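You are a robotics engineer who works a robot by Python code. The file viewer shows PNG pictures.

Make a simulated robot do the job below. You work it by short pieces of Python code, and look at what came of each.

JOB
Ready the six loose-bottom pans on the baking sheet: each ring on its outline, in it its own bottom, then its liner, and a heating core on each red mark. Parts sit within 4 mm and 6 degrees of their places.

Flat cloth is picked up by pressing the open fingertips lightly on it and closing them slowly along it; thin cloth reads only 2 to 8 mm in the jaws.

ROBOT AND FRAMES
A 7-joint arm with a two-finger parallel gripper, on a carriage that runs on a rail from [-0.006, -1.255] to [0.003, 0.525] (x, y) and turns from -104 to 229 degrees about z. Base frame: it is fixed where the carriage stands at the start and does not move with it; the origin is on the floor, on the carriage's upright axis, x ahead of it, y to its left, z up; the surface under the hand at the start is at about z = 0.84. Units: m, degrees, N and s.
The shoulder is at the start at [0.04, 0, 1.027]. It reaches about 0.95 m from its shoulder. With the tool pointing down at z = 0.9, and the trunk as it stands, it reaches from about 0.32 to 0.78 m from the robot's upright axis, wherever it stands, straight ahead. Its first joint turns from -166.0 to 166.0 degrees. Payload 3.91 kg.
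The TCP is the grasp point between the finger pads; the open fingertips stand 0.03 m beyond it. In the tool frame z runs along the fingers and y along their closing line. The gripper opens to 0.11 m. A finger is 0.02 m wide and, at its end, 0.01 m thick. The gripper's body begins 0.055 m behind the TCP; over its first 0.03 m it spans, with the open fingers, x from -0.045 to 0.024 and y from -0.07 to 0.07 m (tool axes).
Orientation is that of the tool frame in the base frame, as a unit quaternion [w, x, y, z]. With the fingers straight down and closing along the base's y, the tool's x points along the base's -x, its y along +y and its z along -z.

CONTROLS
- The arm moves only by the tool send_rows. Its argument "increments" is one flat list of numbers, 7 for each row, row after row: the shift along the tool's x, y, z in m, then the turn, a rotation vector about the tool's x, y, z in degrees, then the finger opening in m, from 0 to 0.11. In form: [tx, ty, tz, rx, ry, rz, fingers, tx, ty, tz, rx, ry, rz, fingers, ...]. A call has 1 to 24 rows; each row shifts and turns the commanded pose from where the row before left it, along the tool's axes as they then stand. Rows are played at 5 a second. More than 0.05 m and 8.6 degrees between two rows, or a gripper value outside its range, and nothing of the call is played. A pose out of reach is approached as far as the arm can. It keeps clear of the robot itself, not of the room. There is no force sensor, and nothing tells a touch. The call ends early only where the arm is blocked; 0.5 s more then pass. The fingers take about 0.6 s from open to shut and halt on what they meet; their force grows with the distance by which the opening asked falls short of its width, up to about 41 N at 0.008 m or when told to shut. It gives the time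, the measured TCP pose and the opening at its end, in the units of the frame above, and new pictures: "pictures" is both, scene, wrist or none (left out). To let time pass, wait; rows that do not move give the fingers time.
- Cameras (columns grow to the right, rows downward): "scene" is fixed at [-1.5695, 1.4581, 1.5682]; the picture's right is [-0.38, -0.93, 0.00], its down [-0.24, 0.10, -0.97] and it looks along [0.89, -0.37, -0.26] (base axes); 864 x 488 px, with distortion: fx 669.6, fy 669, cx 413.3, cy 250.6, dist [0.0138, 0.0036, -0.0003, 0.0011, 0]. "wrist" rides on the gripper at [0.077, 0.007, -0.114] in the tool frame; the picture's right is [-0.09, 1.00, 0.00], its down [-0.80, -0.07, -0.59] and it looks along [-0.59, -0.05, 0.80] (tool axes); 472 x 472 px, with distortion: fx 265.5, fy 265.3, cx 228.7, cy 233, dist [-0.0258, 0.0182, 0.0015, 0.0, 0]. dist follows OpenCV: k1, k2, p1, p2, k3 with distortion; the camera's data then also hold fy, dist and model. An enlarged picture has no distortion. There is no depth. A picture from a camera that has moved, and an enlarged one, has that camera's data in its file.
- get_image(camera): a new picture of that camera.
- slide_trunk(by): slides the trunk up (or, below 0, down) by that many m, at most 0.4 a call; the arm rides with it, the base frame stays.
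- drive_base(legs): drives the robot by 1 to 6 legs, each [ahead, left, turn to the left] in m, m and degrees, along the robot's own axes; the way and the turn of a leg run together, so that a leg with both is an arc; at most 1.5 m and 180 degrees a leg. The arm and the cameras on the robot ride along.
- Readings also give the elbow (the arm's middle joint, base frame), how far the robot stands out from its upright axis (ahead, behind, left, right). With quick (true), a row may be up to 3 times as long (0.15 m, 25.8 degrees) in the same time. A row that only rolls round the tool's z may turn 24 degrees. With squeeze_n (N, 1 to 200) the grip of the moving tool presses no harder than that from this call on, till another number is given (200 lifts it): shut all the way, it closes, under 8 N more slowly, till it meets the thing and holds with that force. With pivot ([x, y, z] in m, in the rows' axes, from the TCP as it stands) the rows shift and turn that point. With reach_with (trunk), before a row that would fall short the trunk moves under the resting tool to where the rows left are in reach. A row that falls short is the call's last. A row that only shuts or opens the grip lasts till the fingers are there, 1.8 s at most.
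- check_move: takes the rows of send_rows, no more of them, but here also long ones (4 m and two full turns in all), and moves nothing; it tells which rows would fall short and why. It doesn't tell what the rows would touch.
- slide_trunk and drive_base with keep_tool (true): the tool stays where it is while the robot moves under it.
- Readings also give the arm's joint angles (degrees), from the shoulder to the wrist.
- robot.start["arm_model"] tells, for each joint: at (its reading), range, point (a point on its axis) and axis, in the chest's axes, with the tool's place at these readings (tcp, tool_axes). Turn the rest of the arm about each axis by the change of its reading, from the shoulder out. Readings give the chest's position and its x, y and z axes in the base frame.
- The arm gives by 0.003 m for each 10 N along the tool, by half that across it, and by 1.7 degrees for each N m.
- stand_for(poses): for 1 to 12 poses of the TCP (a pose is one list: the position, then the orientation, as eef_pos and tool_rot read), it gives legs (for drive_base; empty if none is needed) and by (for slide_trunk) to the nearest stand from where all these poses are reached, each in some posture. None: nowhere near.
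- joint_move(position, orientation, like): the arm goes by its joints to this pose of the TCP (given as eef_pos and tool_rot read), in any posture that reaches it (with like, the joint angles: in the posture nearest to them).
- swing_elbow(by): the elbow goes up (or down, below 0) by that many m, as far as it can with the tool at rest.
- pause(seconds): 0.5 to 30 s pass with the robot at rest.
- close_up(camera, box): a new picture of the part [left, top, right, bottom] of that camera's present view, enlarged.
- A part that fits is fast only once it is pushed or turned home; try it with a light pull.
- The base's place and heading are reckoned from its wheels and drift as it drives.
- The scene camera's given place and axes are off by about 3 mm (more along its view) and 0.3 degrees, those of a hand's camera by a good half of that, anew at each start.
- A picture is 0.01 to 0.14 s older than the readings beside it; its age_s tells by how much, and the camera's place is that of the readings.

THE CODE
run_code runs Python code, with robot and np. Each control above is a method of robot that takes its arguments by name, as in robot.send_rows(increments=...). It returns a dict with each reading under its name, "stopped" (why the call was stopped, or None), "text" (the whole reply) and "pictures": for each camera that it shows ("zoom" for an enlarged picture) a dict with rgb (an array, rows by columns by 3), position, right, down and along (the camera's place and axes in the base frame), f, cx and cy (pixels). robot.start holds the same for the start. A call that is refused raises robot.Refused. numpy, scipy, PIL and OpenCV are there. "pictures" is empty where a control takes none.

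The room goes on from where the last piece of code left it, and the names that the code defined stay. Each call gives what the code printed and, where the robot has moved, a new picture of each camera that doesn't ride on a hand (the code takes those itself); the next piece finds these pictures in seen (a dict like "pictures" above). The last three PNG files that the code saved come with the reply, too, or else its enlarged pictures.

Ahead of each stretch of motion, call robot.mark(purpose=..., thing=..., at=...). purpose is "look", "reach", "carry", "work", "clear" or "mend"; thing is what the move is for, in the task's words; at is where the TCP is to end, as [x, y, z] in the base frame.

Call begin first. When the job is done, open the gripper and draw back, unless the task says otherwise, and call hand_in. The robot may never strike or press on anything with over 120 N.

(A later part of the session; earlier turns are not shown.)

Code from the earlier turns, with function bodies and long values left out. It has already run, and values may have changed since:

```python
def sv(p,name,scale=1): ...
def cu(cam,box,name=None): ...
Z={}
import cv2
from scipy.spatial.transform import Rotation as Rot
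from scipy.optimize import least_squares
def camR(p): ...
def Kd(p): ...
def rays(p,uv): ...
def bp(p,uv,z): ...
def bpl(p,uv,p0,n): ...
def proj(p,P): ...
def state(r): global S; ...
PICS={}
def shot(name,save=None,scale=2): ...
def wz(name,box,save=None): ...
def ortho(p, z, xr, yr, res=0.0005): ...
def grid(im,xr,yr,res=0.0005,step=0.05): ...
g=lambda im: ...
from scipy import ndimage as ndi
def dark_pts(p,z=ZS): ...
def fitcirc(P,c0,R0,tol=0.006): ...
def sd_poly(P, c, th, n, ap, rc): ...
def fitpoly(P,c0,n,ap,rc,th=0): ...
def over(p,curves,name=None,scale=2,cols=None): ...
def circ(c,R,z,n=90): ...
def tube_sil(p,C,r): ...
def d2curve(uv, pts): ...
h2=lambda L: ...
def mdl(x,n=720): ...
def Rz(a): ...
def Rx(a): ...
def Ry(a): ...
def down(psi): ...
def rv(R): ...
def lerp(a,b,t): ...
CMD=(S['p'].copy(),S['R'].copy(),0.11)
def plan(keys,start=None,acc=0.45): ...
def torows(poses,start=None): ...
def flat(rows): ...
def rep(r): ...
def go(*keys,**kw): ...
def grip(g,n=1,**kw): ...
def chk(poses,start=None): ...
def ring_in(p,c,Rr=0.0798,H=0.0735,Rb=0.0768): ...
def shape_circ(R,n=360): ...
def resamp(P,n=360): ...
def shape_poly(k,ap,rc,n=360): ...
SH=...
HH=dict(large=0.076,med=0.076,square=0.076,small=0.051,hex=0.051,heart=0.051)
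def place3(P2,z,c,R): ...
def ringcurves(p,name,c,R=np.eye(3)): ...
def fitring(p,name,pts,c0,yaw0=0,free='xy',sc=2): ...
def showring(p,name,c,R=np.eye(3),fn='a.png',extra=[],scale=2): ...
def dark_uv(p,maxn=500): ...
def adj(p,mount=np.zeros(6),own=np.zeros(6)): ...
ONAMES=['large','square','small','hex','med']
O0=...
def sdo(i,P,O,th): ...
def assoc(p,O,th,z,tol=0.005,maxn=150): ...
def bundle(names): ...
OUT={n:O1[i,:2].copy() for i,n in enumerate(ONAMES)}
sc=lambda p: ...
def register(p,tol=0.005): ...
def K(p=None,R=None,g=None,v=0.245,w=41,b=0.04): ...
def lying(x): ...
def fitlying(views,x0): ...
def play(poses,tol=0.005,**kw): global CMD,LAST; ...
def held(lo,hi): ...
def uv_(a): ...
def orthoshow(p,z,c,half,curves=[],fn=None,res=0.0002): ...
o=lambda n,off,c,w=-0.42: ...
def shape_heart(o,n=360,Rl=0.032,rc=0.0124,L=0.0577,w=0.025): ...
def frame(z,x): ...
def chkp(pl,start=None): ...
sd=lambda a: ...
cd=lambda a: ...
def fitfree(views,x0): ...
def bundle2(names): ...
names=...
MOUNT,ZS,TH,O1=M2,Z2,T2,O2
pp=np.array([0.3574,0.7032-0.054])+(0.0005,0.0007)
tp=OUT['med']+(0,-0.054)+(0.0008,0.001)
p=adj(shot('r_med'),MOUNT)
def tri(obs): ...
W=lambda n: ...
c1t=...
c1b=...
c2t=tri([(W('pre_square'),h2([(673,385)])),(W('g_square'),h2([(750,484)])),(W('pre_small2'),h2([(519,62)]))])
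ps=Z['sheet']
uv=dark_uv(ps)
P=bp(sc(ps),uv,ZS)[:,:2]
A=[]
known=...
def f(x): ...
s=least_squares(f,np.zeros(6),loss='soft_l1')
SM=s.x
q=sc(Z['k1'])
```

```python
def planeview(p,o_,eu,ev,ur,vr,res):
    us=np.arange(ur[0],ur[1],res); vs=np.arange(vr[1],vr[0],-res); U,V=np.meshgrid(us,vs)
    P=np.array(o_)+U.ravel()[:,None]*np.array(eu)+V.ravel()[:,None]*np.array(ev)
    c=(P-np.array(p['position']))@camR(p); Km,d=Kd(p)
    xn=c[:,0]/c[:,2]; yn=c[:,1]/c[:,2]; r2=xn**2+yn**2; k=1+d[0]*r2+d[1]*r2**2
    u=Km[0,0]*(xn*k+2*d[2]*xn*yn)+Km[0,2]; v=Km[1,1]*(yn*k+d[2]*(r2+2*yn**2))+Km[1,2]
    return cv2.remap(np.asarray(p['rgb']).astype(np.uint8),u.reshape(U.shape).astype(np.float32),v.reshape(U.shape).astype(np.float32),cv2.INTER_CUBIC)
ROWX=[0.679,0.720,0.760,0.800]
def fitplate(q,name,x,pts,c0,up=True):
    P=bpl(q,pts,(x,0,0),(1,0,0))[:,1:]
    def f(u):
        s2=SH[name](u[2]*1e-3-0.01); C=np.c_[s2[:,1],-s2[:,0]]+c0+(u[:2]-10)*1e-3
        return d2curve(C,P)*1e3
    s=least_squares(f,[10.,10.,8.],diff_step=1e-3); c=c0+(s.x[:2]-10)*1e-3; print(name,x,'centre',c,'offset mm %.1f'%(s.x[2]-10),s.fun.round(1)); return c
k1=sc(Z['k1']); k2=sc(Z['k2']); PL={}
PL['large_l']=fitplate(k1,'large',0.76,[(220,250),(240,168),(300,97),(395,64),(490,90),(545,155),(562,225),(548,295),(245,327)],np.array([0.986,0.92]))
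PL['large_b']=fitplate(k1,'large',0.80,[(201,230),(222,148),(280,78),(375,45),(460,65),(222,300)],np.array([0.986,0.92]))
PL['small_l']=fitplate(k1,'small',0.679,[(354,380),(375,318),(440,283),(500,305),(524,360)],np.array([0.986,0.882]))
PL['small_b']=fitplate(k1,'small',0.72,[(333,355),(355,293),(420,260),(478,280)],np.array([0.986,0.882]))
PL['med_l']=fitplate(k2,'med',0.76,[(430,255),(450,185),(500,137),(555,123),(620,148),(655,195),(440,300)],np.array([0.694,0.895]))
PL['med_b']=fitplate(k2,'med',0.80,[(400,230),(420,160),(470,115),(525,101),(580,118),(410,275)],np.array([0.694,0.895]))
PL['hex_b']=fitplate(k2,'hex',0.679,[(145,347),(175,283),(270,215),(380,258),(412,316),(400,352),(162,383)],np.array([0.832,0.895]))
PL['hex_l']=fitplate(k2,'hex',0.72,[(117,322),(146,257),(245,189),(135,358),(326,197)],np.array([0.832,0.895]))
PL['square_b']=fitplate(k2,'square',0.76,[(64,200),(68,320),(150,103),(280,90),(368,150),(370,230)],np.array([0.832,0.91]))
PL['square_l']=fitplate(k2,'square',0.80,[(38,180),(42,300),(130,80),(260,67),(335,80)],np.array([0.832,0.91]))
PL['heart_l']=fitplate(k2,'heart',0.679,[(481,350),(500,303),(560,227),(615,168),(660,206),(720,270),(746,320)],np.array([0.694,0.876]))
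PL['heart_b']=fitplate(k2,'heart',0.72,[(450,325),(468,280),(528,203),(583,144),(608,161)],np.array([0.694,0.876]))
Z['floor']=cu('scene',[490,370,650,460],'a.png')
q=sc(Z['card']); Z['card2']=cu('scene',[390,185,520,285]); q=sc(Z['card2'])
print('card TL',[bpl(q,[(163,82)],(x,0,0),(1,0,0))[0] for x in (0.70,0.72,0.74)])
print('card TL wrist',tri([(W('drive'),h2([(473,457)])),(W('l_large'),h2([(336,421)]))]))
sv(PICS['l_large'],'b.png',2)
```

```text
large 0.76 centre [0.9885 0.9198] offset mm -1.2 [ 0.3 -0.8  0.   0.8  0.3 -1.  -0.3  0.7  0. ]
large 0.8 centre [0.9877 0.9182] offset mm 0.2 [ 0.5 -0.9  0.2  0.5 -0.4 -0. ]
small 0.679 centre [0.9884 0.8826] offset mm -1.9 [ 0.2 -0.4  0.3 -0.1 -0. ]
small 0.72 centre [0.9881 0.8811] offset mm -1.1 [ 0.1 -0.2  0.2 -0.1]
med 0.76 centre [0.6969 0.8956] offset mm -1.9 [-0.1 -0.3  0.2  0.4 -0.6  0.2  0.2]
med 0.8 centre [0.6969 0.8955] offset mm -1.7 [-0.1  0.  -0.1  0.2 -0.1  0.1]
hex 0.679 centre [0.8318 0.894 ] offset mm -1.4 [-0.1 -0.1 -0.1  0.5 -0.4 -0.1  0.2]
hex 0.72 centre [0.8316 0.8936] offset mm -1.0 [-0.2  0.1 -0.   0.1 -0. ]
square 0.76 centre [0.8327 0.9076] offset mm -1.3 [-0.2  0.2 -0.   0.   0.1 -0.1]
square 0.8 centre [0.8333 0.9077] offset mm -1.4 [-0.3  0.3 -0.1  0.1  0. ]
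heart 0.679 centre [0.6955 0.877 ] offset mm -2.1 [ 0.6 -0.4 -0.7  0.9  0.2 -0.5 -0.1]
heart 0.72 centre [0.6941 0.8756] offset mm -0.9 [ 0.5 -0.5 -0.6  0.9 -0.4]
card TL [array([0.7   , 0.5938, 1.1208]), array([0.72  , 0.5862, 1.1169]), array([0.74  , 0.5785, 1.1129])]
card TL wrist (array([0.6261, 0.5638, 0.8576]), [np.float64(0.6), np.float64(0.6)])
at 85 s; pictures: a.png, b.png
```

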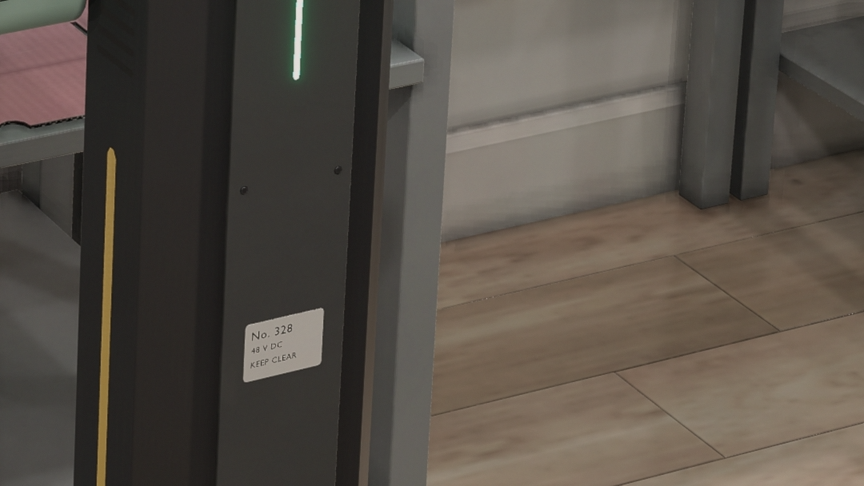

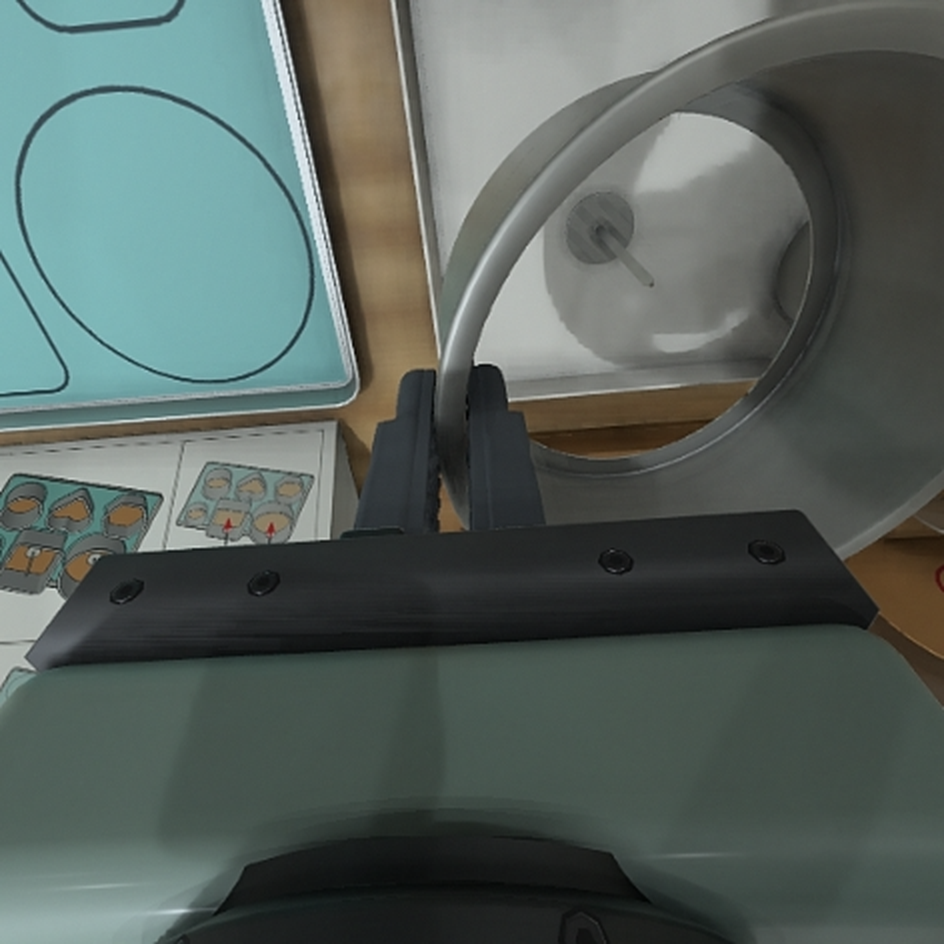

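```python
print('wall',bp(sc(Z['floor']),[(443,243),(680,190)],0.0))
p=W('h_small'); tR=down(0); tp_=p['tp']
print('finger',(bpl(p,h2([(430,369),(416,380),(416,419),(398,421),(383,525),(490,413),(505,414),(519,520)]),tp_+tR@[0.01,0,0],tR[:,0])-tp_)@tR)
from matplotlib.path import Path
```

```text
wall [[ 0.8319 -0.3218  0.    ]
 [ 0.8315 -0.5777  0.    ]]
finger [[ 0.01   -0.008   0.0293]
 [ 0.01   -0.0119  0.0227]
 [ 0.01   -0.0105  0.0006]
 [ 0.01   -0.0152  0.0004]
 [ 0.01   -0.0147 -0.0391]
 [ 0.01    0.0087  0.0007]
 [ 0.01    0.0124 -0.0004]
 [ 0.01    0.0122 -0.0404]]
Traceback (most recent call last):
  File "code47", line 5, in <module>
    from matplotlib.path import Path
ModuleNotFoundError: No module named 'matplotlib'
at 85 s; pictures: none, as the robot has not moved
```

```python
def rackR(th,beta,side=-1):
    # tool leaned by th toward +y and by beta toward +x; side=-1: camera on the +y side (tool y = +x)
    R=Rx(th)@Ry(-beta)@down(90*side); return R
print(rackR(30,10))
for d in (0.735,0.74,0.742,0.744,0.746):
    R=rackR(65,10); wr=np.array([0.0415,0.523,1.027])+d*np.r_[uv_(15),0]; tcp=wr+0.205*R[:,2]
    print(d,tcp,chk([(np.array([0.4,0.4,1.05]),down(-30),0.02),(tcp-0.03*np.array([1,0,0]),R,0.02),(tcp,R,0.02)]))
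```

```text
[[-0.      0.9848  0.1736]
 [ 0.866  -0.0868  0.4924]
 [ 0.5     0.1504 -0.8529]]
0.735 [0.7871 0.8962 0.9417] every row is in reach
0.74 [0.7919 0.8975 0.9417] every row is in reach
0.742 [0.7938 0.898  0.9417] every row is in reach
0.744 [0.7957 0.8985 0.9417] every row is in reach
0.746 [0.7977 0.899  0.9417] every row is in reach
at 85 s; pictures: scene
```

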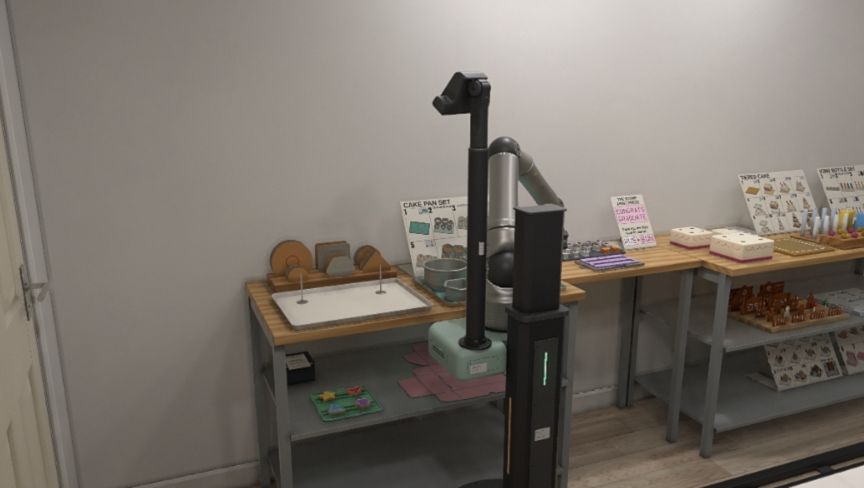

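```python
p=W('h_small'); tR=down(0); tp_=p['tp']
print('rail',(bpl(p,h2([(103,556),(27,660),(800,511),(880,610),(45,672),(860,627),(5,710),(940,700)]),tp_+tR@[0.024,0,0],tR[:,0])-tp_)@tR)
def boxpts(xr,yr,zr,st=0.006):
    ax=[np.linspace(a,b,max(2,int(np.ceil((b-a)/st))+1)) for a,b in (xr,yr,zr)]; G=np.stack(np.meshgrid(*ax,indexing='ij'),-1)
    m=np.zeros(G.shape[:3],bool); m[[0,-1]]=1; m[:,[0,-1]]=1; m[:,:,[0,-1]]=1; return G[m]
def cylpts(r,zr,st=0.012):
    t=np.linspace(0,2*np.pi,24,endpoint=False); return np.array([[r*np.cos(a),r*np.sin(a),z] for a in t for z in np.arange(zr[0],zr[1]+1e-6,st)])
BODY=np.r_[boxpts((-0.024,0.024),(-0.056,0.056),(-0.085,-0.055),0.008),boxpts((-0.045,-0.02),(-0.02,0.02),(-0.085,-0.055),0.008),boxpts((-0.035,0.03),(-0.054,0.054),(-0.12,-0.085),0.01),cylpts(0.045,(-0.255,-0.12)),boxpts((0.04,0.10),(-0.018,0.03),(-0.15,-0.1),0.01)]
def fingers(g):
    f=np.r_[boxpts((-0.01,0.01),(0,0.0105),(0,0.03),0.003),boxpts((-0.01,0.01),(0,0.0145),(-0.055,0),0.003)]+(0,g/2,0); return np.r_[f,f*[1,-1,1]]
SDF={}
for n in SH:
    res=0.00025; N=1200; C=SH[n](0.0,720) if n=='heart' else SH[n](0.0)
    m=np.zeros((N,N),np.uint8); cv2.fillPoly(m,[np.round((C[:,::-1]/res+N/2)*16).astype(np.int32)],1,shift=4)
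    SDF[n]=(ndi.distance_transform_edt(1-m)-ndi.distance_transform_edt(m)+np.where(m,0.5,-0.5)+0.5)*res
def sd2(n,P):
    ij=P/0.00025+600; c=np.clip(ij,0,1199); return ndi.map_coordinates(SDF[n],c.T,order=1)+np.linalg.norm(ij-c,axis=1)*0.00025
RING={n:np.array(OUT[n],float) for n in SH}; RYAW=-0.4
def d_ring(n,P):
    s=sd2(n,(P[:,:2]-RING[n])@Rz(RYAW)[:2,:2]); z=P[:,2]-ZS; H=HH[n]
    wall=np.hypot(np.maximum(abs(s-0.0006)-0.0006,0),np.maximum(z-(H-0.003),0)); bead=np.hypot(np.maximum(abs(s-0.0038)-0.001,0),z-(H-0.0028))-0.0028
    return np.minimum(wall,bead)
def d_box(P,lo,hi):
    d=np.maximum(np.array(lo)-P,P-np.array(hi)); return np.linalg.norm(np.maximum(d,0),axis=1)+np.minimum(d.max(1),0)
PX=dict(small_l=0.679,hex_b=0.679,heart_l=0.679,small_b=0.72,hex_l=0.72,heart_b=0.72,large_l=0.76,square_b=0.76,med_l=0.76,large_b=0.80,square_l=0.80,med_b=0.80)
PL=dict(large_l=(0.9882,0.920),large_b=(0.9882,0.920),small_l=(0.9882,0.8823),small_b=(0.9882,0.8823),med_l=(0.6967,0.8955),med_b=(0.6967,0.8955),hex_b=(0.8318,0.8938),hex_l=(0.8318,0.8938),square_b=(0.8328,0.9078),square_l=(0.8328,0.9078),heart_l=(0.6952,0.8765),heart_b=(0.6952,0.8765))
# plate frame in the rack: its +x points down, its +z (top face) toward the robot
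RPL=np.c_[[0,0,-1.],[0,-1.,0],[-1.,0,0]]
def pcen(k): return np.array([PX[k],*PL[k]])
def d_plate(k,P):
    L=(P-pcen(k))@RPL; return np.hypot(np.maximum(sd2(k[:-2],L[:,:2])+0.0015,0),np.maximum(abs(L[:,2])-0.001,0))
INRACK=set(PX); CORES={'core1':np.array([0.5234,0.7352]),'core2':np.array([0.5278,1.0093])}
CA=np.array([0.778-0.617,0,1.105-0.84]); CL=np.linalg.norm(CA); CA/=CL; CR=np.c_[CA,[0,1.,0],np.cross(CA,[0,1.,0])]
def clear(P,skip=(),rack=None):
    D={'ring_'+n:d_ring(n,P).min() for n in RING}
    for k in (INRACK if rack is None else rack): D[k]=d_plate(k,P).min()
    D['rack']=d_box(P,(0.66,0.62,0.84),(0.82,1.073,0.87)).min(); D['wall']=0.85-P[:,0].max(); D['table']=P[:,2].min()-0.862
    D['card']=d_box((P-(0.617,0,0.84))@CR,(0,0.16,-0.003),(CL,0.566,0.003)).min()
    for k,c in CORES.items(): D[k]=np.hypot(np.linalg.norm(P[:,:2]-c,axis=1),np.maximum(P[:,2]-0.943,0)).min()-0.003
    return {k:v for k,v in D.items() if k not in skip}
def low(D,n=3): return ' '.join('%s %.1f'%(k,v*1e3) for k,v in sorted(D.items(),key=lambda kv:kv[1])[:n])
def handpts(p,R,g): return np.r_[BODY,fingers(g)]@R.T+p
def rackgrasp(k,th,beta,L,off=0.0,side=-1):
    # in-plane direction d; the finger's centre line passes off (along +y-ish) from the plate's centre; tip reaches L inside the edge
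    R=Rx(th)@Ry(-beta)@down(90*side); d=Rx(th)@[0,0,-1.]; e=Rx(th)@[0,1.,0]; n=k[:-2]
    t=np.linspace(-0.12,0,1201); line=pcen(k)+off*e+t[:,None]*d; s=sd2(n,((line-pcen(k))@RPL)[:,:2])+0.0015
    edge=line[np.argmax(s<0)]; mid=edge+d*L/2; tcp=mid-R[:,2]*(0.03-L/2)
    return tcp,R
def reach(tcp,R,zs=None):
    w=tcp-0.205*R[:,2]; dz=0 if zs is None else w[2]-zs; return np.sqrt((w[0]-0.0415)**2+(w[1]-0.523)**2+dz**2),w[2]
def showgrasp(k,th,beta,L,off=0,side=-1,rack=None):
    tcp,R=rackgrasp(k,th,beta,L,off,side); d,wz_=reach(tcp,R); print(k,'th',th,'b',beta,'off',off,'tcp',tcp.round(3),'reach %.3f wz %.3f |'%(d,wz_),low(clear(handpts(tcp,R,0.016),(k,),rack),4))
allp=set(PX)
showgrasp('hex_b',0,0,0.014); showgrasp('hex_l',12,0,0.014); showgrasp('hex_l',0,4,0.014)
for th,b in ((0,12),(10,11),(20,10)): showgrasp('med_b',th,b,0.012); showgrasp('med_l',th,b-9,0.012)
for th,b,off in ((0,10,-0.035),(15,6,-0.02),(25,3,-0.01)): showgrasp('square_b',th,b,0.012,off); showgrasp('square_l',th,b+10,0.012,off)
for th,b in ((45,17),(55,14),(65,12),(75,11)):
    r_=allp-{'square_b','square_l','hex_l','hex_b'}; showgrasp('large_b',th,b,0.012,rack=r_); showgrasp('large_l',th,b-10,0.012,rack=r_)
showgrasp('large_b',45,17,0.012)
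for th,b in ((30,5),(45,0)):
    r_=allp-{'square_b','square_l','hex_l','hex_b','large_b','large_l'}; showgrasp('small_b',th,b,0.012,rack=r_); showgrasp('small_l',th-15,0,0.012,rack=r_); showgrasp('small_b',th,b,0.012,rack=allp-{'large_b','hex_b','square_b'})
```

```text
rail [[ 0.024  -0.0557 -0.0574]
 [ 0.024  -0.0556 -0.0762]
 [ 0.024   0.0527 -0.0579]
 [ 0.024   0.0529 -0.0761]
 [ 0.024  -0.0518 -0.0781]
 [ 0.024   0.0493 -0.0783]
 [ 0.024  -0.0536 -0.083 ]
 [ 0.024   0.0518 -0.0874]]
hex_b th 0 b 0 off 0 tcp [0.679 0.832 0.958] reach 0.708 wz 1.163 | hex_l 21.5 square_b 49.0 rack 57.5 table 65.5
hex_l th 12 b 0 off 0 tcp [0.72  0.818 0.957] reach 0.724 wz 1.158 | square_b 16.5 hex_b 21.5 square_l 42.9 rack 55.8
hex_l th 0 b 4 off 0 tcp [0.718 0.832 0.957] reach 0.731 wz 1.162 | square_b 18.2 hex_b 20.9 square_l 54.5 rack 56.2
med_b th 0 b 12 off 0 tcp [0.795 0.697 0.962] reach 0.732 wz 1.163 | wall 11.6 med_l 17.5 heart_b 53.6 rack 59.3
med_l th 0 b 3 off 0 tcp [0.759 0.697 0.963] reach 0.728 wz 1.168 | heart_b 20.2 med_b 20.2 wall 38.2 heart_l 58.7
med_b th 10 b 11 off 0 tcp [0.795 0.685 0.961] reach 0.726 wz 1.160 | wall 10.1 med_l 17.9 card 48.5 heart_b 54.0
med_l th 10 b 2 off 0 tcp [0.759 0.685 0.962] reach 0.722 wz 1.164 | med_b 20.3 heart_b 20.3 wall 36.8 card 49.8
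med_b th 20 b 10 off 0 tcp [0.796 0.674 0.958] reach 0.723 wz 1.148 | wall 8.6 card 8.6 med_l 18.5 rack 54.3
med_l th 20 b 1 off 0 tcp [0.76  0.674 0.959] reach 0.719 wz 1.151 | card 9.8 med_b 20.4 heart_b 20.5 wall 35.4
square_b th 0 b 10 off -0.035 tcp [0.756 0.798 0.987] reach 0.732 wz 1.189 | square_l 19.7 hex_l 25.5 wall 48.6 med_l 60.4
square_l th 0 b 20 off -0.035 tcp [0.792 0.798 0.986] reach 0.734 wz 1.179 | square_b 13.1 wall 24.4 med_b 59.2 hex_l 62.0
square_b th 15 b 6 off -0.02 tcp [0.757 0.791 0.987] reach 0.727 wz 1.184 | square_l 20.0 hex_l 27.0 wall 42.6 med_l 60.6
square_l th 15 b 16 off -0.02 tcp [0.793 0.791 0.986] reach 0.728 wz 1.177 | square_b 13.3 wall 17.9 med_b 60.1 med_l 63.3
square_b th 25 b 3 off -0.01 tcp [0.759 0.785 0.986] reach 0.728 wz 1.172 | square_l 20.2 hex_l 28.1 wall 38.2 med_l 60.3
square_l th 25 b 13 off -0.01 tcp [0.795 0.786 0.985] reach 0.729 wz 1.167 | wall 13.2 square_b 13.7 med_b 60.0 med_l 63.5
large_b th 45 b 17 off 0 tcp [0.793 0.924 0.984] reach 0.740 wz 1.123 | large_l 14.6 wall 19.5 small_b 79.6 rack 83.1
large_l th 45 b 7 off 0 tcp [0.757 0.923 0.985] reach 0.737 wz 1.129 | large_b 19.9 wall 44.0 small_b 55.7 small_l 80.9
large_b th 55 b 14 off 0 tcp [0.794 0.914 0.972] reach 0.739 wz 1.086 | wall 14.8 large_l 16.2 rack 74.7 small_b 77.1
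large_l th 55 b 4 off 0 tcp [0.758 0.913 0.973] reach 0.737 wz 1.090 | large_b 20.1 wall 39.6 small_b 52.4 rack 76.5
large_b th 65 b 12 off 0 tcp [0.795 0.905 0.959] reach 0.739 wz 1.043 | wall 11.6 large_l 17.4 med_l 50.9 med_b 58.4
large_l th 65 b 2 off 0 tcp [0.759 0.905 0.959] reach 0.737 wz 1.045 | large_b 20.3 wall 36.8 small_b 48.9 med_l 51.1
large_b th 75 b 11 off 0 tcp [0.795 0.9   0.944] reach 0.738 wz 0.996 | med_l 4.7 wall 10.1 heart_b 17.9 large_l 18.0
large_l th 75 b 1 off 0 tcp [0.76  0.899 0.944] reach 0.736 wz 0.997 | med_l 5.2 heart_b 17.6 large_b 20.4 med_b 20.8
large_b th 45 b 17 off 0 tcp [0.793 0.924 0.984] reach 0.740 wz 1.123 | large_l 14.6 square_b 15.8 wall 19.5 square_l 24.2
small_b th 30 b 5 off 0 tcp [0.718 0.961 0.929] reach 0.739 wz 1.106 | small_l 20.8 rack 27.1 table 35.1 wall 81.1
small_l th 15 b 0 off 0 tcp [0.679 0.974 0.935] reach 0.752 wz 1.133 | small_b 21.5 rack 33.3 table 41.3 core2 108.2
small_b th 30 b 5 off 0 tcp [0.718 0.961 0.929] reach 0.739 wz 1.106 | large_l 6.6 small_l 20.8 rack 27.1 square_l 34.8
small_b th 45 b 0 off 0 tcp [0.72  0.95  0.921] reach 0.735 wz 1.066 | small_l 21.5 rack 22.5 table 30.5 wall 74.0
small_l th 30 b 0 off 0 tcp [0.679 0.961 0.929] reach 0.720 wz 1.107 | small_b 21.5 rack 28.4 table 36.4 wall 115.0
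small_b th 45 b 0 off 0 tcp [0.72  0.95  0.921] reach 0.735 wz 1.066 | hex_l 6.3 large_l 8.8 small_l 21.5 rack 22.5
at 85 s; pictures: none, as the robot has not moved
```

```python
LIPW=dict(large=0.0101,med=0.0104,small=0.0104,square=0.0104,hex=0.0104,heart=0.0072)
def inhand(k,th,L,off=0.0,side=-1):
    tcp,R=rackgrasp(k,th,0,L,off,side); return R.T@(pcen(k)-tcp),R.T@RPL
def platepts(n,c,R,t=0.00075):
    s2=SH[n](-0.0015); return np.r_[place3(s2,-t,c,R),place3(s2,t,c,R)]
def platepose(n,a,phi,d,spin=0,lift=0.0,lat=0.0):
    R=Rz(a+RYAW)@Ry(phi)@Rz(spin); P=platepts(n,np.zeros(3),R)
    return np.r_[RING[n]+d*uv_(a+RYAW)+lat*uv_(a+RYAW+90),ZS+0.0012+lift-P[:,2].min()],R
def toolfor(c,R,ih):
    Rt=R@ih[1].T; return c-Rt@ih[0],Rt
def evalplace(k,a,phi,d,ih,spin=0,g=0.0015,pr=True):
    n=k[:-2]; c,R=platepose(n,a,phi,d,spin); P=platepts(n,c,R); tp,tR=toolfor(c,R,ih)
    s=sd2(n,(P[:,:2]-RING[n])@Rz(RYAW)[:2,:2]); wall=-s.max(); i=np.argmin(P[:,2]); lip=LIPW[n]+s[i]
    D=clear(handpts(tp,tR,g)); w=tp-0.205*tR[:,2]; dist=np.linalg.norm(w-(0.0415,0.523,1.127))
    if pr: print('%s a %d phi %d d %.1f: wall %.1f onlip %.1f | %s | wrist'%(k,a,phi,d*1e3,wall*1e3,lip*1e3,low(D)),w.round(3),'%.3f'%dist)
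    return wall,lip,D
def scan(k,a,phis,ih,spin=0,wl=0.0005):
    for phi in phis:
        ds=np.arange(0,0.03,0.0005); n=k[:-2]; ok=[]
        for d in ds:
            c,R=platepose(n,a,phi,d,spin); P=platepts(n,c,R); ok.append(-sd2(n,(P[:,:2]-RING[n])@Rz(RYAW)[:2,:2]).max())
        ok=np.array(ok); j=np.nonzero(ok>=wl)[0]; evalplace(k,a,phi,ds[j.max()] if len(j) else ds[ok.argmax()],ih,spin)
ih=inhand('hex_b',0,0.014); print(ih); scan('hex_b',-120,(36,38,40,43),ih)
ih=inhand('med_b',10,0.012); print(Rz(-10)@ih[1].T@[0,0,1]); scan('med_b',90,(44,46,48),ih,spin=10)
ih=inhand('small_b',30,0.012); scan('small_b',90,(43,46,49),ih,spin=30)
ih=inhand('large_b',45,0.012); scan('large_b',-90,(32,34,36),ih,spin=45)
ih=inhand('square_b',0,0.012,-0.035); scan('square_b',0,(38,40,42),ih); scan('square_b',90,(38,40,42),ih)
ih=inhand('heart_b',0,0.014); scan('heart_b',0,(36,40,44),ih)
ih=inhand('heart_b',-25,0.014,0.022); scan('heart_b',0,(36,40,44),ih)
```

```text
(array([0.    , 0.    , 0.0637]), array([[ 0., -1.,  0.],
       [ 0., -0., -1.],
       [ 1.,  0.,  0.]]))
hex_b a -120 phi 36 d 2.0: wall 0.6 onlip 1.4 | ring_hex 2.8 table 21.9 ring_large 25.0 | wrist [0.469 0.691 1.031] 0.469
hex_b a -120 phi 38 d 2.0: wall 0.7 onlip 0.4 | ring_hex 5.8 table 24.4 ring_large 26.6 | wrist [0.466 0.686 1.04 ] 0.463
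hex_b a -120 phi 40 d 2.0: wall 0.7 onlip -0.7 | ring_hex 8.6 table 26.8 ring_large 29.0 | wrist [0.463 0.681 1.048] 0.457
hex_b a -120 phi 43 d 2.5: wall 0.5 onlip -1.8 | ring_hex 12.9 table 30.4 ring_large 33.2 | wrist [0.458 0.673 1.061] 0.448
[ 0.9397 -0.342   0.    ]
med_b a 90 phi 44 d 6.0: wall 0.5 onlip 0.5 | ring_med -2.0 table 35.3 ring_heart 96.8 | wrist [0.363 0.023 1.069] 0.598
med_b a 90 phi 46 d 6.0: wall 0.6 onlip -0.8 | ring_med -0.5 table 37.7 ring_heart 96.1 | wrist [0.363 0.029 1.077] 0.592
med_b a 90 phi 48 d 6.5: wall 0.5 onlip -1.5 | ring_med 3.1 table 40.0 ring_heart 94.8 | wrist [0.364 0.037 1.084] 0.585
small_b a 90 phi 43 d 5.0: wall 0.5 onlip 3.6 | ring_small 0.7 table 16.3 ring_square 68.0 | wrist [0.535 0.007 1.047] 0.719
small_b a 90 phi 46 d 5.0: wall 0.6 onlip 2.2 | ring_small 3.8 table 19.0 ring_square 66.2 | wrist [0.535 0.017 1.058] 0.711
small_b a 90 phi 49 d 5.5: wall 0.5 onlip 1.3 | ring_small 7.3 table 21.6 ring_square 64.0 | wrist [0.535 0.027 1.068] 0.702
large_b a -90 phi 32 d 5.5: wall 0.6 onlip 2.5 | ring_large 0.9 core1 36.2 table 45.6 | wrist [0.519 0.736 1.042] 0.529
large_b a -90 phi 34 d 5.5: wall 0.6 onlip 1.0 | ring_large 6.0 core1 45.7 table 49.8 | wrist [0.519 0.73  1.053] 0.525
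large_b a -90 phi 36 d 6.0: wall 0.6 onlip 0.0 | ring_large 11.0 core1 52.5 table 53.9 | wrist [0.519 0.724 1.063] 0.521
square_b a 0 phi 38 d 13.0: wall 0.5 onlip 8.3 | ring_square 4.6 ring_heart 28.6 ring_large 39.4 | wrist [0.314 0.359 1.059] 0.326
square_b a 0 phi 40 d 14.0: wall 0.7 onlip 7.9 | ring_square 9.4 ring_heart 34.7 ring_large 39.4 | wrist [0.322 0.359 1.068] 0.330
square_b a 0 phi 42 d 15.5: wall 0.5 onlip 8.0 | ring_square 14.4 ring_large 39.4 ring_heart 41.0 | wrist [0.33  0.359 1.077] 0.335
square_b a 90 phi 38 d 13.0: wall 0.5 onlip 8.3 | ring_square 4.6 ring_small 28.0 ring_med 39.1 | wrist [0.489 0.111 1.059] 0.612
square_b a 90 phi 40 d 14.0: wall 0.7 onlip 7.9 | ring_square 9.4 ring_small 34.6 ring_med 44.1 | wrist [0.489 0.118 1.068] 0.606
square_b a 90 phi 42 d 15.5: wall 0.5 onlip 8.0 | ring_square 14.4 ring_small 41.0 ring_med 46.7 | wrist [0.489 0.126 1.077] 0.600
heart_b a 0 phi 36 d 3.5: wall 0.6 onlip 2.9 | ring_heart 4.2 table 23.9 ring_hex 75.8 | wrist [0.151 0.36  1.033] 0.218
heart_b a 0 phi 40 d 4.0: wall 0.6 onlip 2.1 | ring_heart 9.5 table 29.0 ring_hex 75.8 | wrist [0.164 0.36  1.051] 0.218
heart_b a 0 phi 44 d 4.5: wall 0.6 onlip 1.1 | ring_heart 14.3 table 33.9 ring_hex 76.0 | wrist [0.178 0.36  1.067] 0.221
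heart_b a 0 phi 36 d 3.5: wall 0.6 onlip 2.9 | ring_heart -2.4 table -0.1 ring_med 6.6 | wrist [0.197 0.228 0.999] 0.358
heart_b a 0 phi 40 d 4.0: wall 0.6 onlip 2.1 | ring_heart -2.7 table 2.8 ring_med 6.5 | wrist [0.208 0.228 1.013] 0.358
heart_b a 0 phi 44 d 4.5: wall 0.6 onlip 1.1 | ring_heart -2.8 table 5.5 ring_med 7.3 | wrist [0.219 0.227 1.027] 0.359
at 85 s; pictures: none, as the robot has not moved
```

```python
BIAS=np.array([0.001,0.0007,0.0004])
def trunk(by,**kw):
    global CMD
    z0=S['chest'][2]; r=robot.slide_trunk(by=by,**kw); state(r)
    if not kw.get('keep_tool'): CMD=(CMD[0]+(0,0,S['chest'][2]-z0),CMD[1],CMD[2])
    rep(r)
robot.mark(purpose='clear',thing='medium round ring',at=list(CMD[0]+(0,0,0.1)))
trunk(0.1)
k='hex_b'; tcp,Rg=rackgrasp(k,0,0,0.014)
def pathclear(pl,skip=(),plate=None):
    best={}
    for q in pl:
        P=handpts(*q)
        if plate is not None: P=np.r_[P,platepts(plate[0],q[0]+q[1]@plate[1][0],q[1]@plate[1][1])]
        for n,v in clear(P,skip).items(): best[n]=min(best.get(n,9),v)
    return low(best,5)
pl=plan([K((0.62,0.78,1.03),Rg,0.016,b=0.06),K(tcp+BIAS+(0,0,0.028))])
print(pathclear(pl)); assert 'every row' in chkp(pl)
robot.mark(purpose='reach',thing='hexagon bottom',at=list(tcp))
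play(pl)
def platecurve(k): return place3(SH[k[:-2]](-0.0015),0,pcen(k),RPL)
def showrack(p,fn,scale=2): return over(p,[platecurve(k)[::3][platecurve(k)[::3][:,2]>0.869] for k in sorted(INRACK)],fn,scale)
p=adj(shot('pre_hex_b'),MOUNT); showrack(p,'a.png')
p=adj(wz('pre_hex_bz',[168,100,288,220]),MOUNT); showrack(p,'b.png')
```

```text
t 86.6 pos [0.3646 0.1591 1.0197] err mm [-0.4  0.1  0.1] deg [0.23 0.   0.  ] open 0.0307 j [ 19.4  31.  -37.4 107.9  24.5  49.4 -69.1] chest z 1.125 
hex_b 15.6 hex_l 25.0 square_b 58.7 ring_med 70.6 ring_square 73.3
18 rows: every row is in reach
t 90.6 pos [0.6804 0.8325 0.9873] err mm [0.4 0.  1.4] deg [-0.    0.16 -0.08] open 0.0162 j [-41.5  68.9 -46.3  45.   43.5  78.4 100.1] chest z 1.127
at 91 s; pictures: scene, a.png, b.png
```

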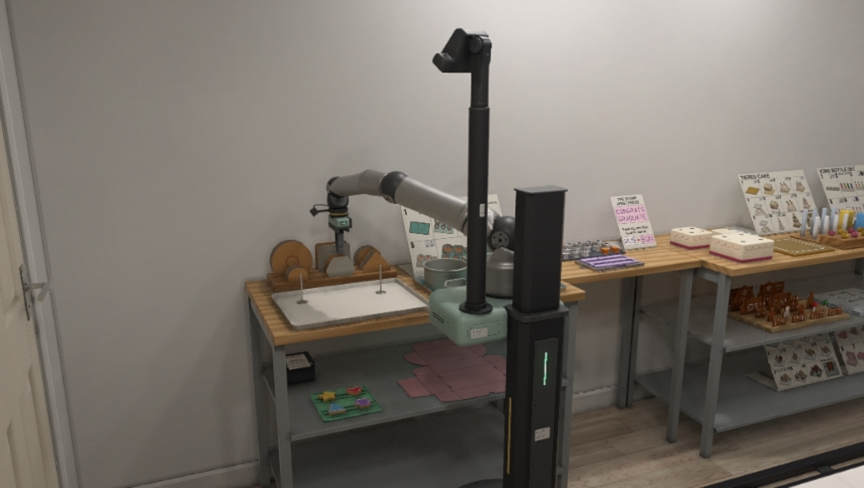

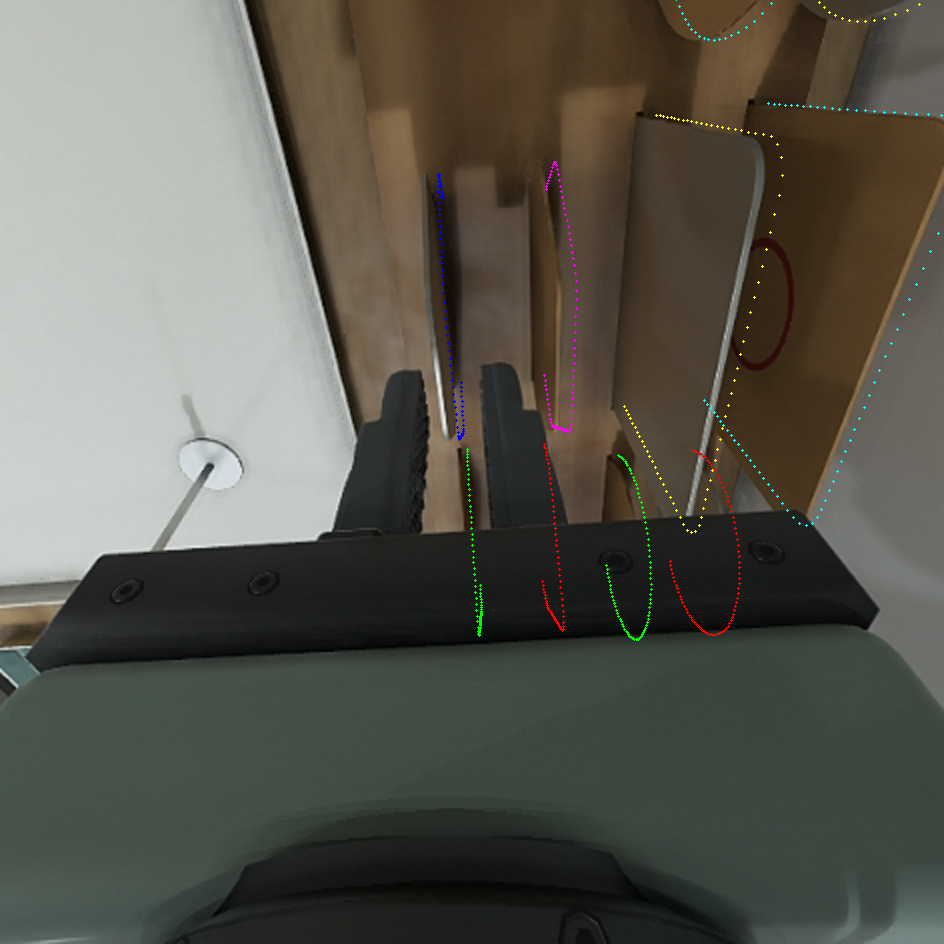

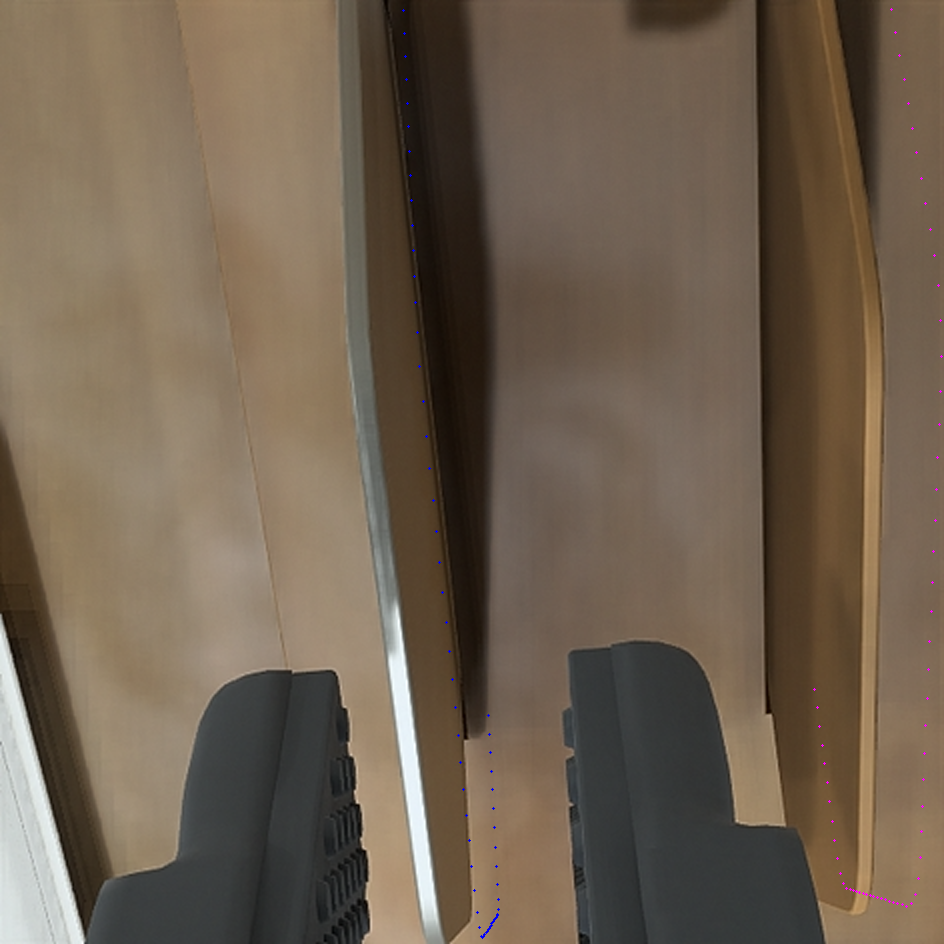

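```python
CAMT=dict(position=np.array([0.077,0.007,-0.114]))
# mean camera pose in the tool frame, from all pictures
Rs=[];ts=[]
for n,p_ in PICS.items():
    if 'dist' in p_ and 'tR' in p_: Rs.append(p_['tR'].T@camR(p_)); ts.append(p_['tR'].T@(p_['position']-p_['tp']))
RCT=Rot.from_matrix(Rs).mean().as_matrix(); TCT=np.mean(ts,0); print(TCT,np.std(ts,0))
def intool(p,m=None):
    q=dict(p); q['position']=TCT.copy(); q['right'],q['down'],q['along']=RCT.T; return adj(q,MOUNT if m is None else m)
def fingerres(m):
    a=bpl(intool(PICS['pre_hex_bz'],m),h2([(336,673),(570,651)]),(0.01,0,0),(1,0,0)); b=bpl(intool(PICS['h_small'],m),h2([(103,556),(27,660),(800,511),(880,610)]),(0.024,0,0),(1,0,0))
    return a,b
print(fingerres(MOUNT))
def bundle3(names):
    A=[assoc(adj(PICS[n],MOUNT),O1,TH,ZS,0.004,100) for n in names]
    def un(x): return x[:6],0.842+x[6]*1e-3,-0.007+x[7]*1e-2,O0+x[8:23].reshape(5,3)*1e-3,x[23:].reshape(-1,6)
    def f(x):
        m,z,th,O,own=un(x); a,b=fingerres(m); r=[m[:3]/1.7,m[3:]/0.17,[a[:,1].mean()/0.0002,b[:,1].mean()/0.0004,(a[:,2].mean()-0.03)/0.002]]
        for n,a,o_ in zip(names,A,own):
            q=adj(PICS[n],m,o_)
            for i,uv in a:
                e=sdo(i,bp(q,uv,z)[:,:2],O,th)/0.0008; r.append(np.sign(e)*np.sqrt(4*np.log1p(e**2/4))/np.sqrt(6))
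            r.append(o_[:3]/(0.5 if n!='start' else 2.0)); r.append(o_[3:]/0.15)
        return np.concatenate(r)
    s=least_squares(f,np.full(23+6*len(names),1e-3)); return un(s.x)
M3,Z3,T3,O3,own=bundle3(names+['h_heart','r_heart']); print(M3,Z3,np.degrees(T3)); print(O3); print(fingerres(M3))
shift=(O3-O1)[:,:2].mean(0); print('shift',shift)
MOUNT,ZS,TH,O1=M3,Z3,T3,O3
for i,n in enumerate(ONAMES): OUT[n]=O1[i,:2].copy()
OUT['heart']=OUT['heart']+shift
for n in RING: RING[n]=OUT[n].copy()
p=W('pre_hex_bz'); print('hex_b',bp(p,h2([(355,340),(397,650),(431,930)]),0.9416),'hex_l',bp(p,h2([(874,350),(868,650),(860,900)]),0.9416))
p=W('pre_hex_b'); print('sq_b',bp(p,h2([(757,190),(735,310),(697,490)]),0.9698),'sq_l',bp(p,h2([(935,155),(870,340),(815,500)]),0.9698),'slots',bp(p,h2([(640,114),(614,407),(751,101)]),0.87))
```

```text
[ 0.0768  0.007  -0.1151] [0.0008 0.0009 0.0009]
(array([[ 0.01  , -0.0088,  0.0268],
       [ 0.01  ,  0.009 ,  0.0273]]), array([[ 0.024 , -0.0529, -0.0579],
       [ 0.024 , -0.0528, -0.0763],
       [ 0.024 ,  0.0533, -0.0582],
       [ 0.024 ,  0.0535, -0.076 ]]))
[ 0.4669 -2.161  -2.4579  0.0687  0.1372  0.0992] 0.8424510413241306 -0.3200933692245098
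[[0.5161 0.4893 0.0802]
 [0.525  0.3224 0.0682]
 [0.5358 0.1917 0.0431]
 [0.3593 0.5051 0.0544]
 [0.3642 0.2125 0.056 ]]
(array([[ 0.01  , -0.009 ,  0.029 ],
       [ 0.01  ,  0.009 ,  0.0294]]), array([[ 0.024 , -0.0537, -0.0566],
       [ 0.024 , -0.0536, -0.0752],
       [ 0.024 ,  0.0538, -0.0569],
       [ 0.024 ,  0.054 , -0.075 ]]))
shift [-0.0007 -0.0001]
hex_b [[0.6743 0.8621 0.9416]
 [0.6747 0.8357 0.9416]
 [0.6747 0.8071 0.9416]] hex_l [[0.7146 0.8578 0.9416]
 [0.7147 0.8322 0.9416]
 [0.7146 0.8068 0.9416]]
sq_b [[0.7545 0.8863 0.9698]
 [0.7556 0.858  0.9698]
 [0.7564 0.7977 0.9698]] sq_l [[0.7915 0.8898 0.9698]
 [0.7937 0.8465 0.9698]
 [0.7964 0.7899 0.9698]] slots [[0.7546 0.8963 0.87  ]
 [0.7554 0.771  0.87  ]
 [0.7946 0.8968 0.87  ]]
at 91 s; pictures: none, as the robot has not moved
```

```python
for k_ in PX: PX[k_]-=0.0052; PL[k_]=(PL[k_][0]+0.001,PL[k_][1]+0.0012)
_shot,_wz=shot,wz
def shot(name,save=None,scale=2):
    p=_shot(name,save,scale); p['cmd']=CMD; return p
def wz(name,box,save=None):
    p=_wz(name,box,save); p['cmd']=CMD; return p
PICS['pre_hex_b']['cmd']=CMD; PICS['pre_hex_bz']['cmd']=CMD
def C(name):
    # the picture's camera in the coordinates of the commanded pose
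    p=PICS[name]; q=intool(p); Rc=Rot.from_matrix([p['cmd'][1],p['tR'],camR(p)@RCT.T]).mean().as_matrix()
    q['position']=p['cmd'][0]+Rc@q['position']; q['right'],q['down'],q['along']=(Rc@camR(q)).T; return q
e=bp(C('pre_hex_bz'),h2([(355,340),(397,650),(431,930)]),0.9428-0.0014); print(e)
k='hex_b'; tcp,Rg=rackgrasp(k,0,0,0.014); tcp=np.array([e[:,0].mean(),tcp[1],tcp[2]-0.001]); print(tcp)
go(K(tcp+(0,0,0.018),b=0.004,v=0.05),K(tcp,v=0.05))
shot('a_hex_b')
grip(0.0); print(S['open']); held(0.0003,0.004)
shot('g_hex_b')
robot.mark(purpose='carry',thing='hexagon bottom',at=[0.385,0.55,0.915])
go(K(tcp+(0,0,0.035),v=0.06,b=0.01),K(tcp+(-0.005,0,0.07),v=0.12)); held(0.0003,0.004)
p=wz('l_hex_bz',[168,100,288,220],'a.png')
def inhandcurve(k,ih,pose): return place3(SH[k[:-2]](-0.0015),0,pose[0]+pose[1]@ih[0],pose[1]@ih[1])
ih=inhand(k,0,0.014); Z['l_hex_b']=cu('scene',[300,205,390,280])
over(sc(Z['l_hex_b']),[inhandcurve(k,ih,CMD)[::3],platecurve('square_b')[::3],platecurve('heart_l')[::3]],'b.png',1.5)
```

```text
[[0.6742 0.8627 0.9414]
 [0.6745 0.8366 0.9414]
 [0.6745 0.8083 0.9414]]
[0.6744 0.8328 0.9577]
t 91.9 pos [0.6753 0.8313 0.9588] err mm [ 0.9 -1.5  1.1] deg [ 0.    0.   -0.08] open 0.0162 j [-42.7  69.5 -45.3  49.3  43.8  74.3  98.7] chest z 1.1269 
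t 92.4 pos [0.6749 0.8323 0.9587] err mm [ 0.5 -0.5  1. ] deg [ 0.08  0.08 -0.08] open 0.0009 j [-42.7  69.6 -45.3  48.9  43.9  74.4  98.9] chest z 1.127 
0.0009
t 93.9 pos [0.6702 0.8321 1.0276] err mm [ 0.8 -0.7 -0.1] deg [ 0.    0.   -0.08] open 0.0009 j [-43.5  65.  -48.2  48.   43.2  80.5  99.4] chest z 1.1256
at 94 s; pictures: scene, a.png, b.png
```

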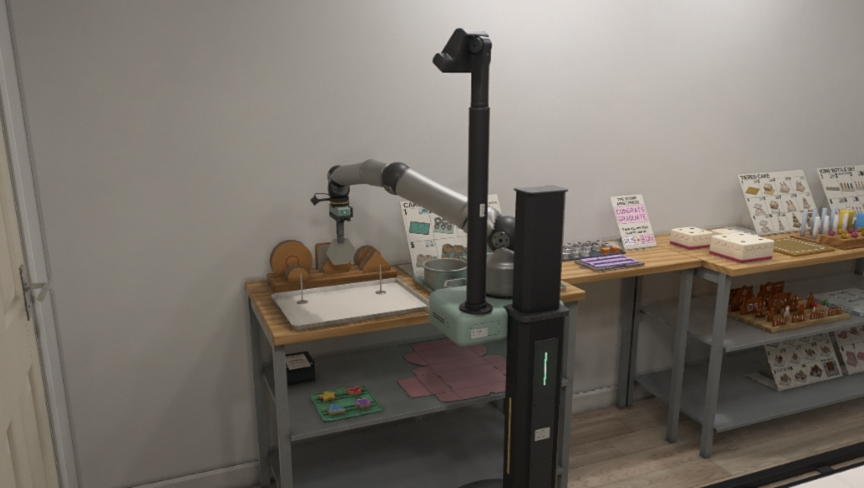

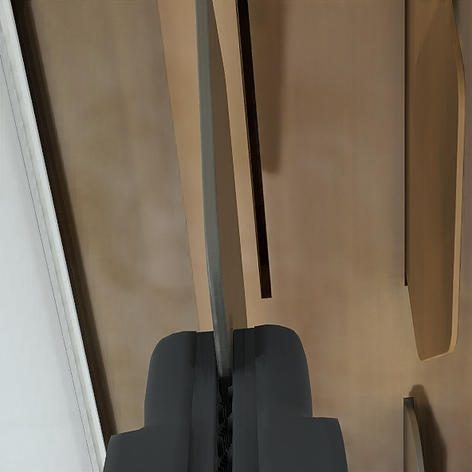

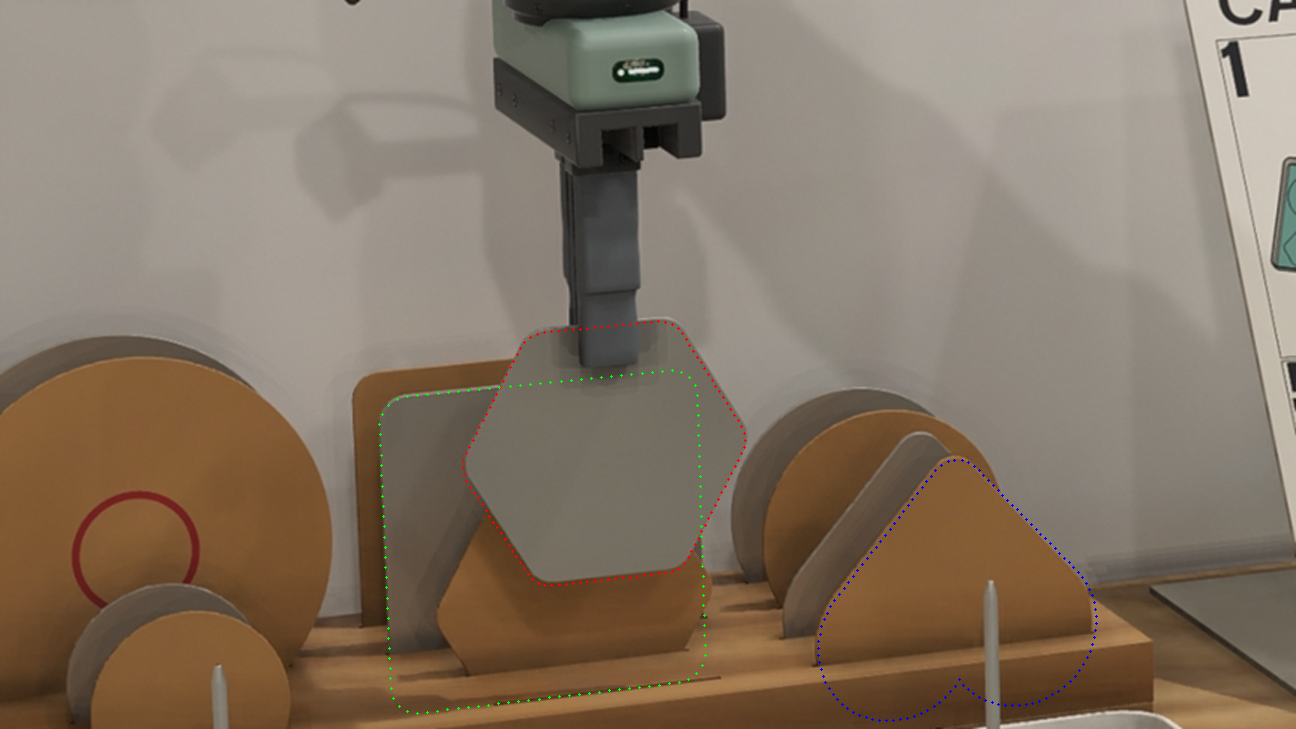

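```python
ih=(ih[0]+(0,0,-0.0006),ih[1])
def slerpR(A,B,t): return A@Rot.from_rotvec(rv(A.T@B)*t).as_matrix()
def placepose(k,a,phi,d,ih,spin=0,lift=0.0,lat=0.0): return toolfor(*platepose(k[:-2],a,phi,d,spin,lift,lat),ih)
INRACK.discard('hex_b')
hp,hR=placepose('hex_b',-120,37,0.001,ih,lift=0.056)
pl=plan([K((0.60,0.77,1.09),slerpR(CMD[1],hR,0.25),b=0.06),K(hp+(0.01,0.02,0.05),hR,b=0.04),K(hp+BIAS*0.5,v=0.15)])
print(hp,pathclear(pl,plate=('hex',ih))); assert 'every row' in chkp(pl)
robot.mark(purpose='carry',thing='hexagon bottom',at=list(hp-(0,0,0.056)))
play(pl); held(0.0003,0.004)
shot('h_hex_b'); p=C('h_hex_b')
showring(p,'hex',(*RING['hex'],ZS),Rz(RYAW),fn='a.png',extra=[inhandcurve('hex_b',ih,CMD)[::3]])
orthoshow(p,ZS+0.0485,RING['hex'],0.08,[o('hex',0.0076,RING['hex']),o('hex',0.0008,RING['hex'])],'b.png');
```

```text
[0.3843 0.5477 0.967 ] ring_hex 11.3 core1 27.2 ring_large 30.3 table 37.9 ring_heart 39.2
13 rows: every row is in reach
t 97.0 pos [0.3846 0.5466 0.9689] err mm [-0.2 -1.4  1.7] deg [-0.28 -0.15 -0.21] open 0.0009 j [-59.   50.8 -47.6 115.8  -2.3  65.6  43.2] chest z 1.1269
at 97 s; pictures: scene, a.png, b.png
```

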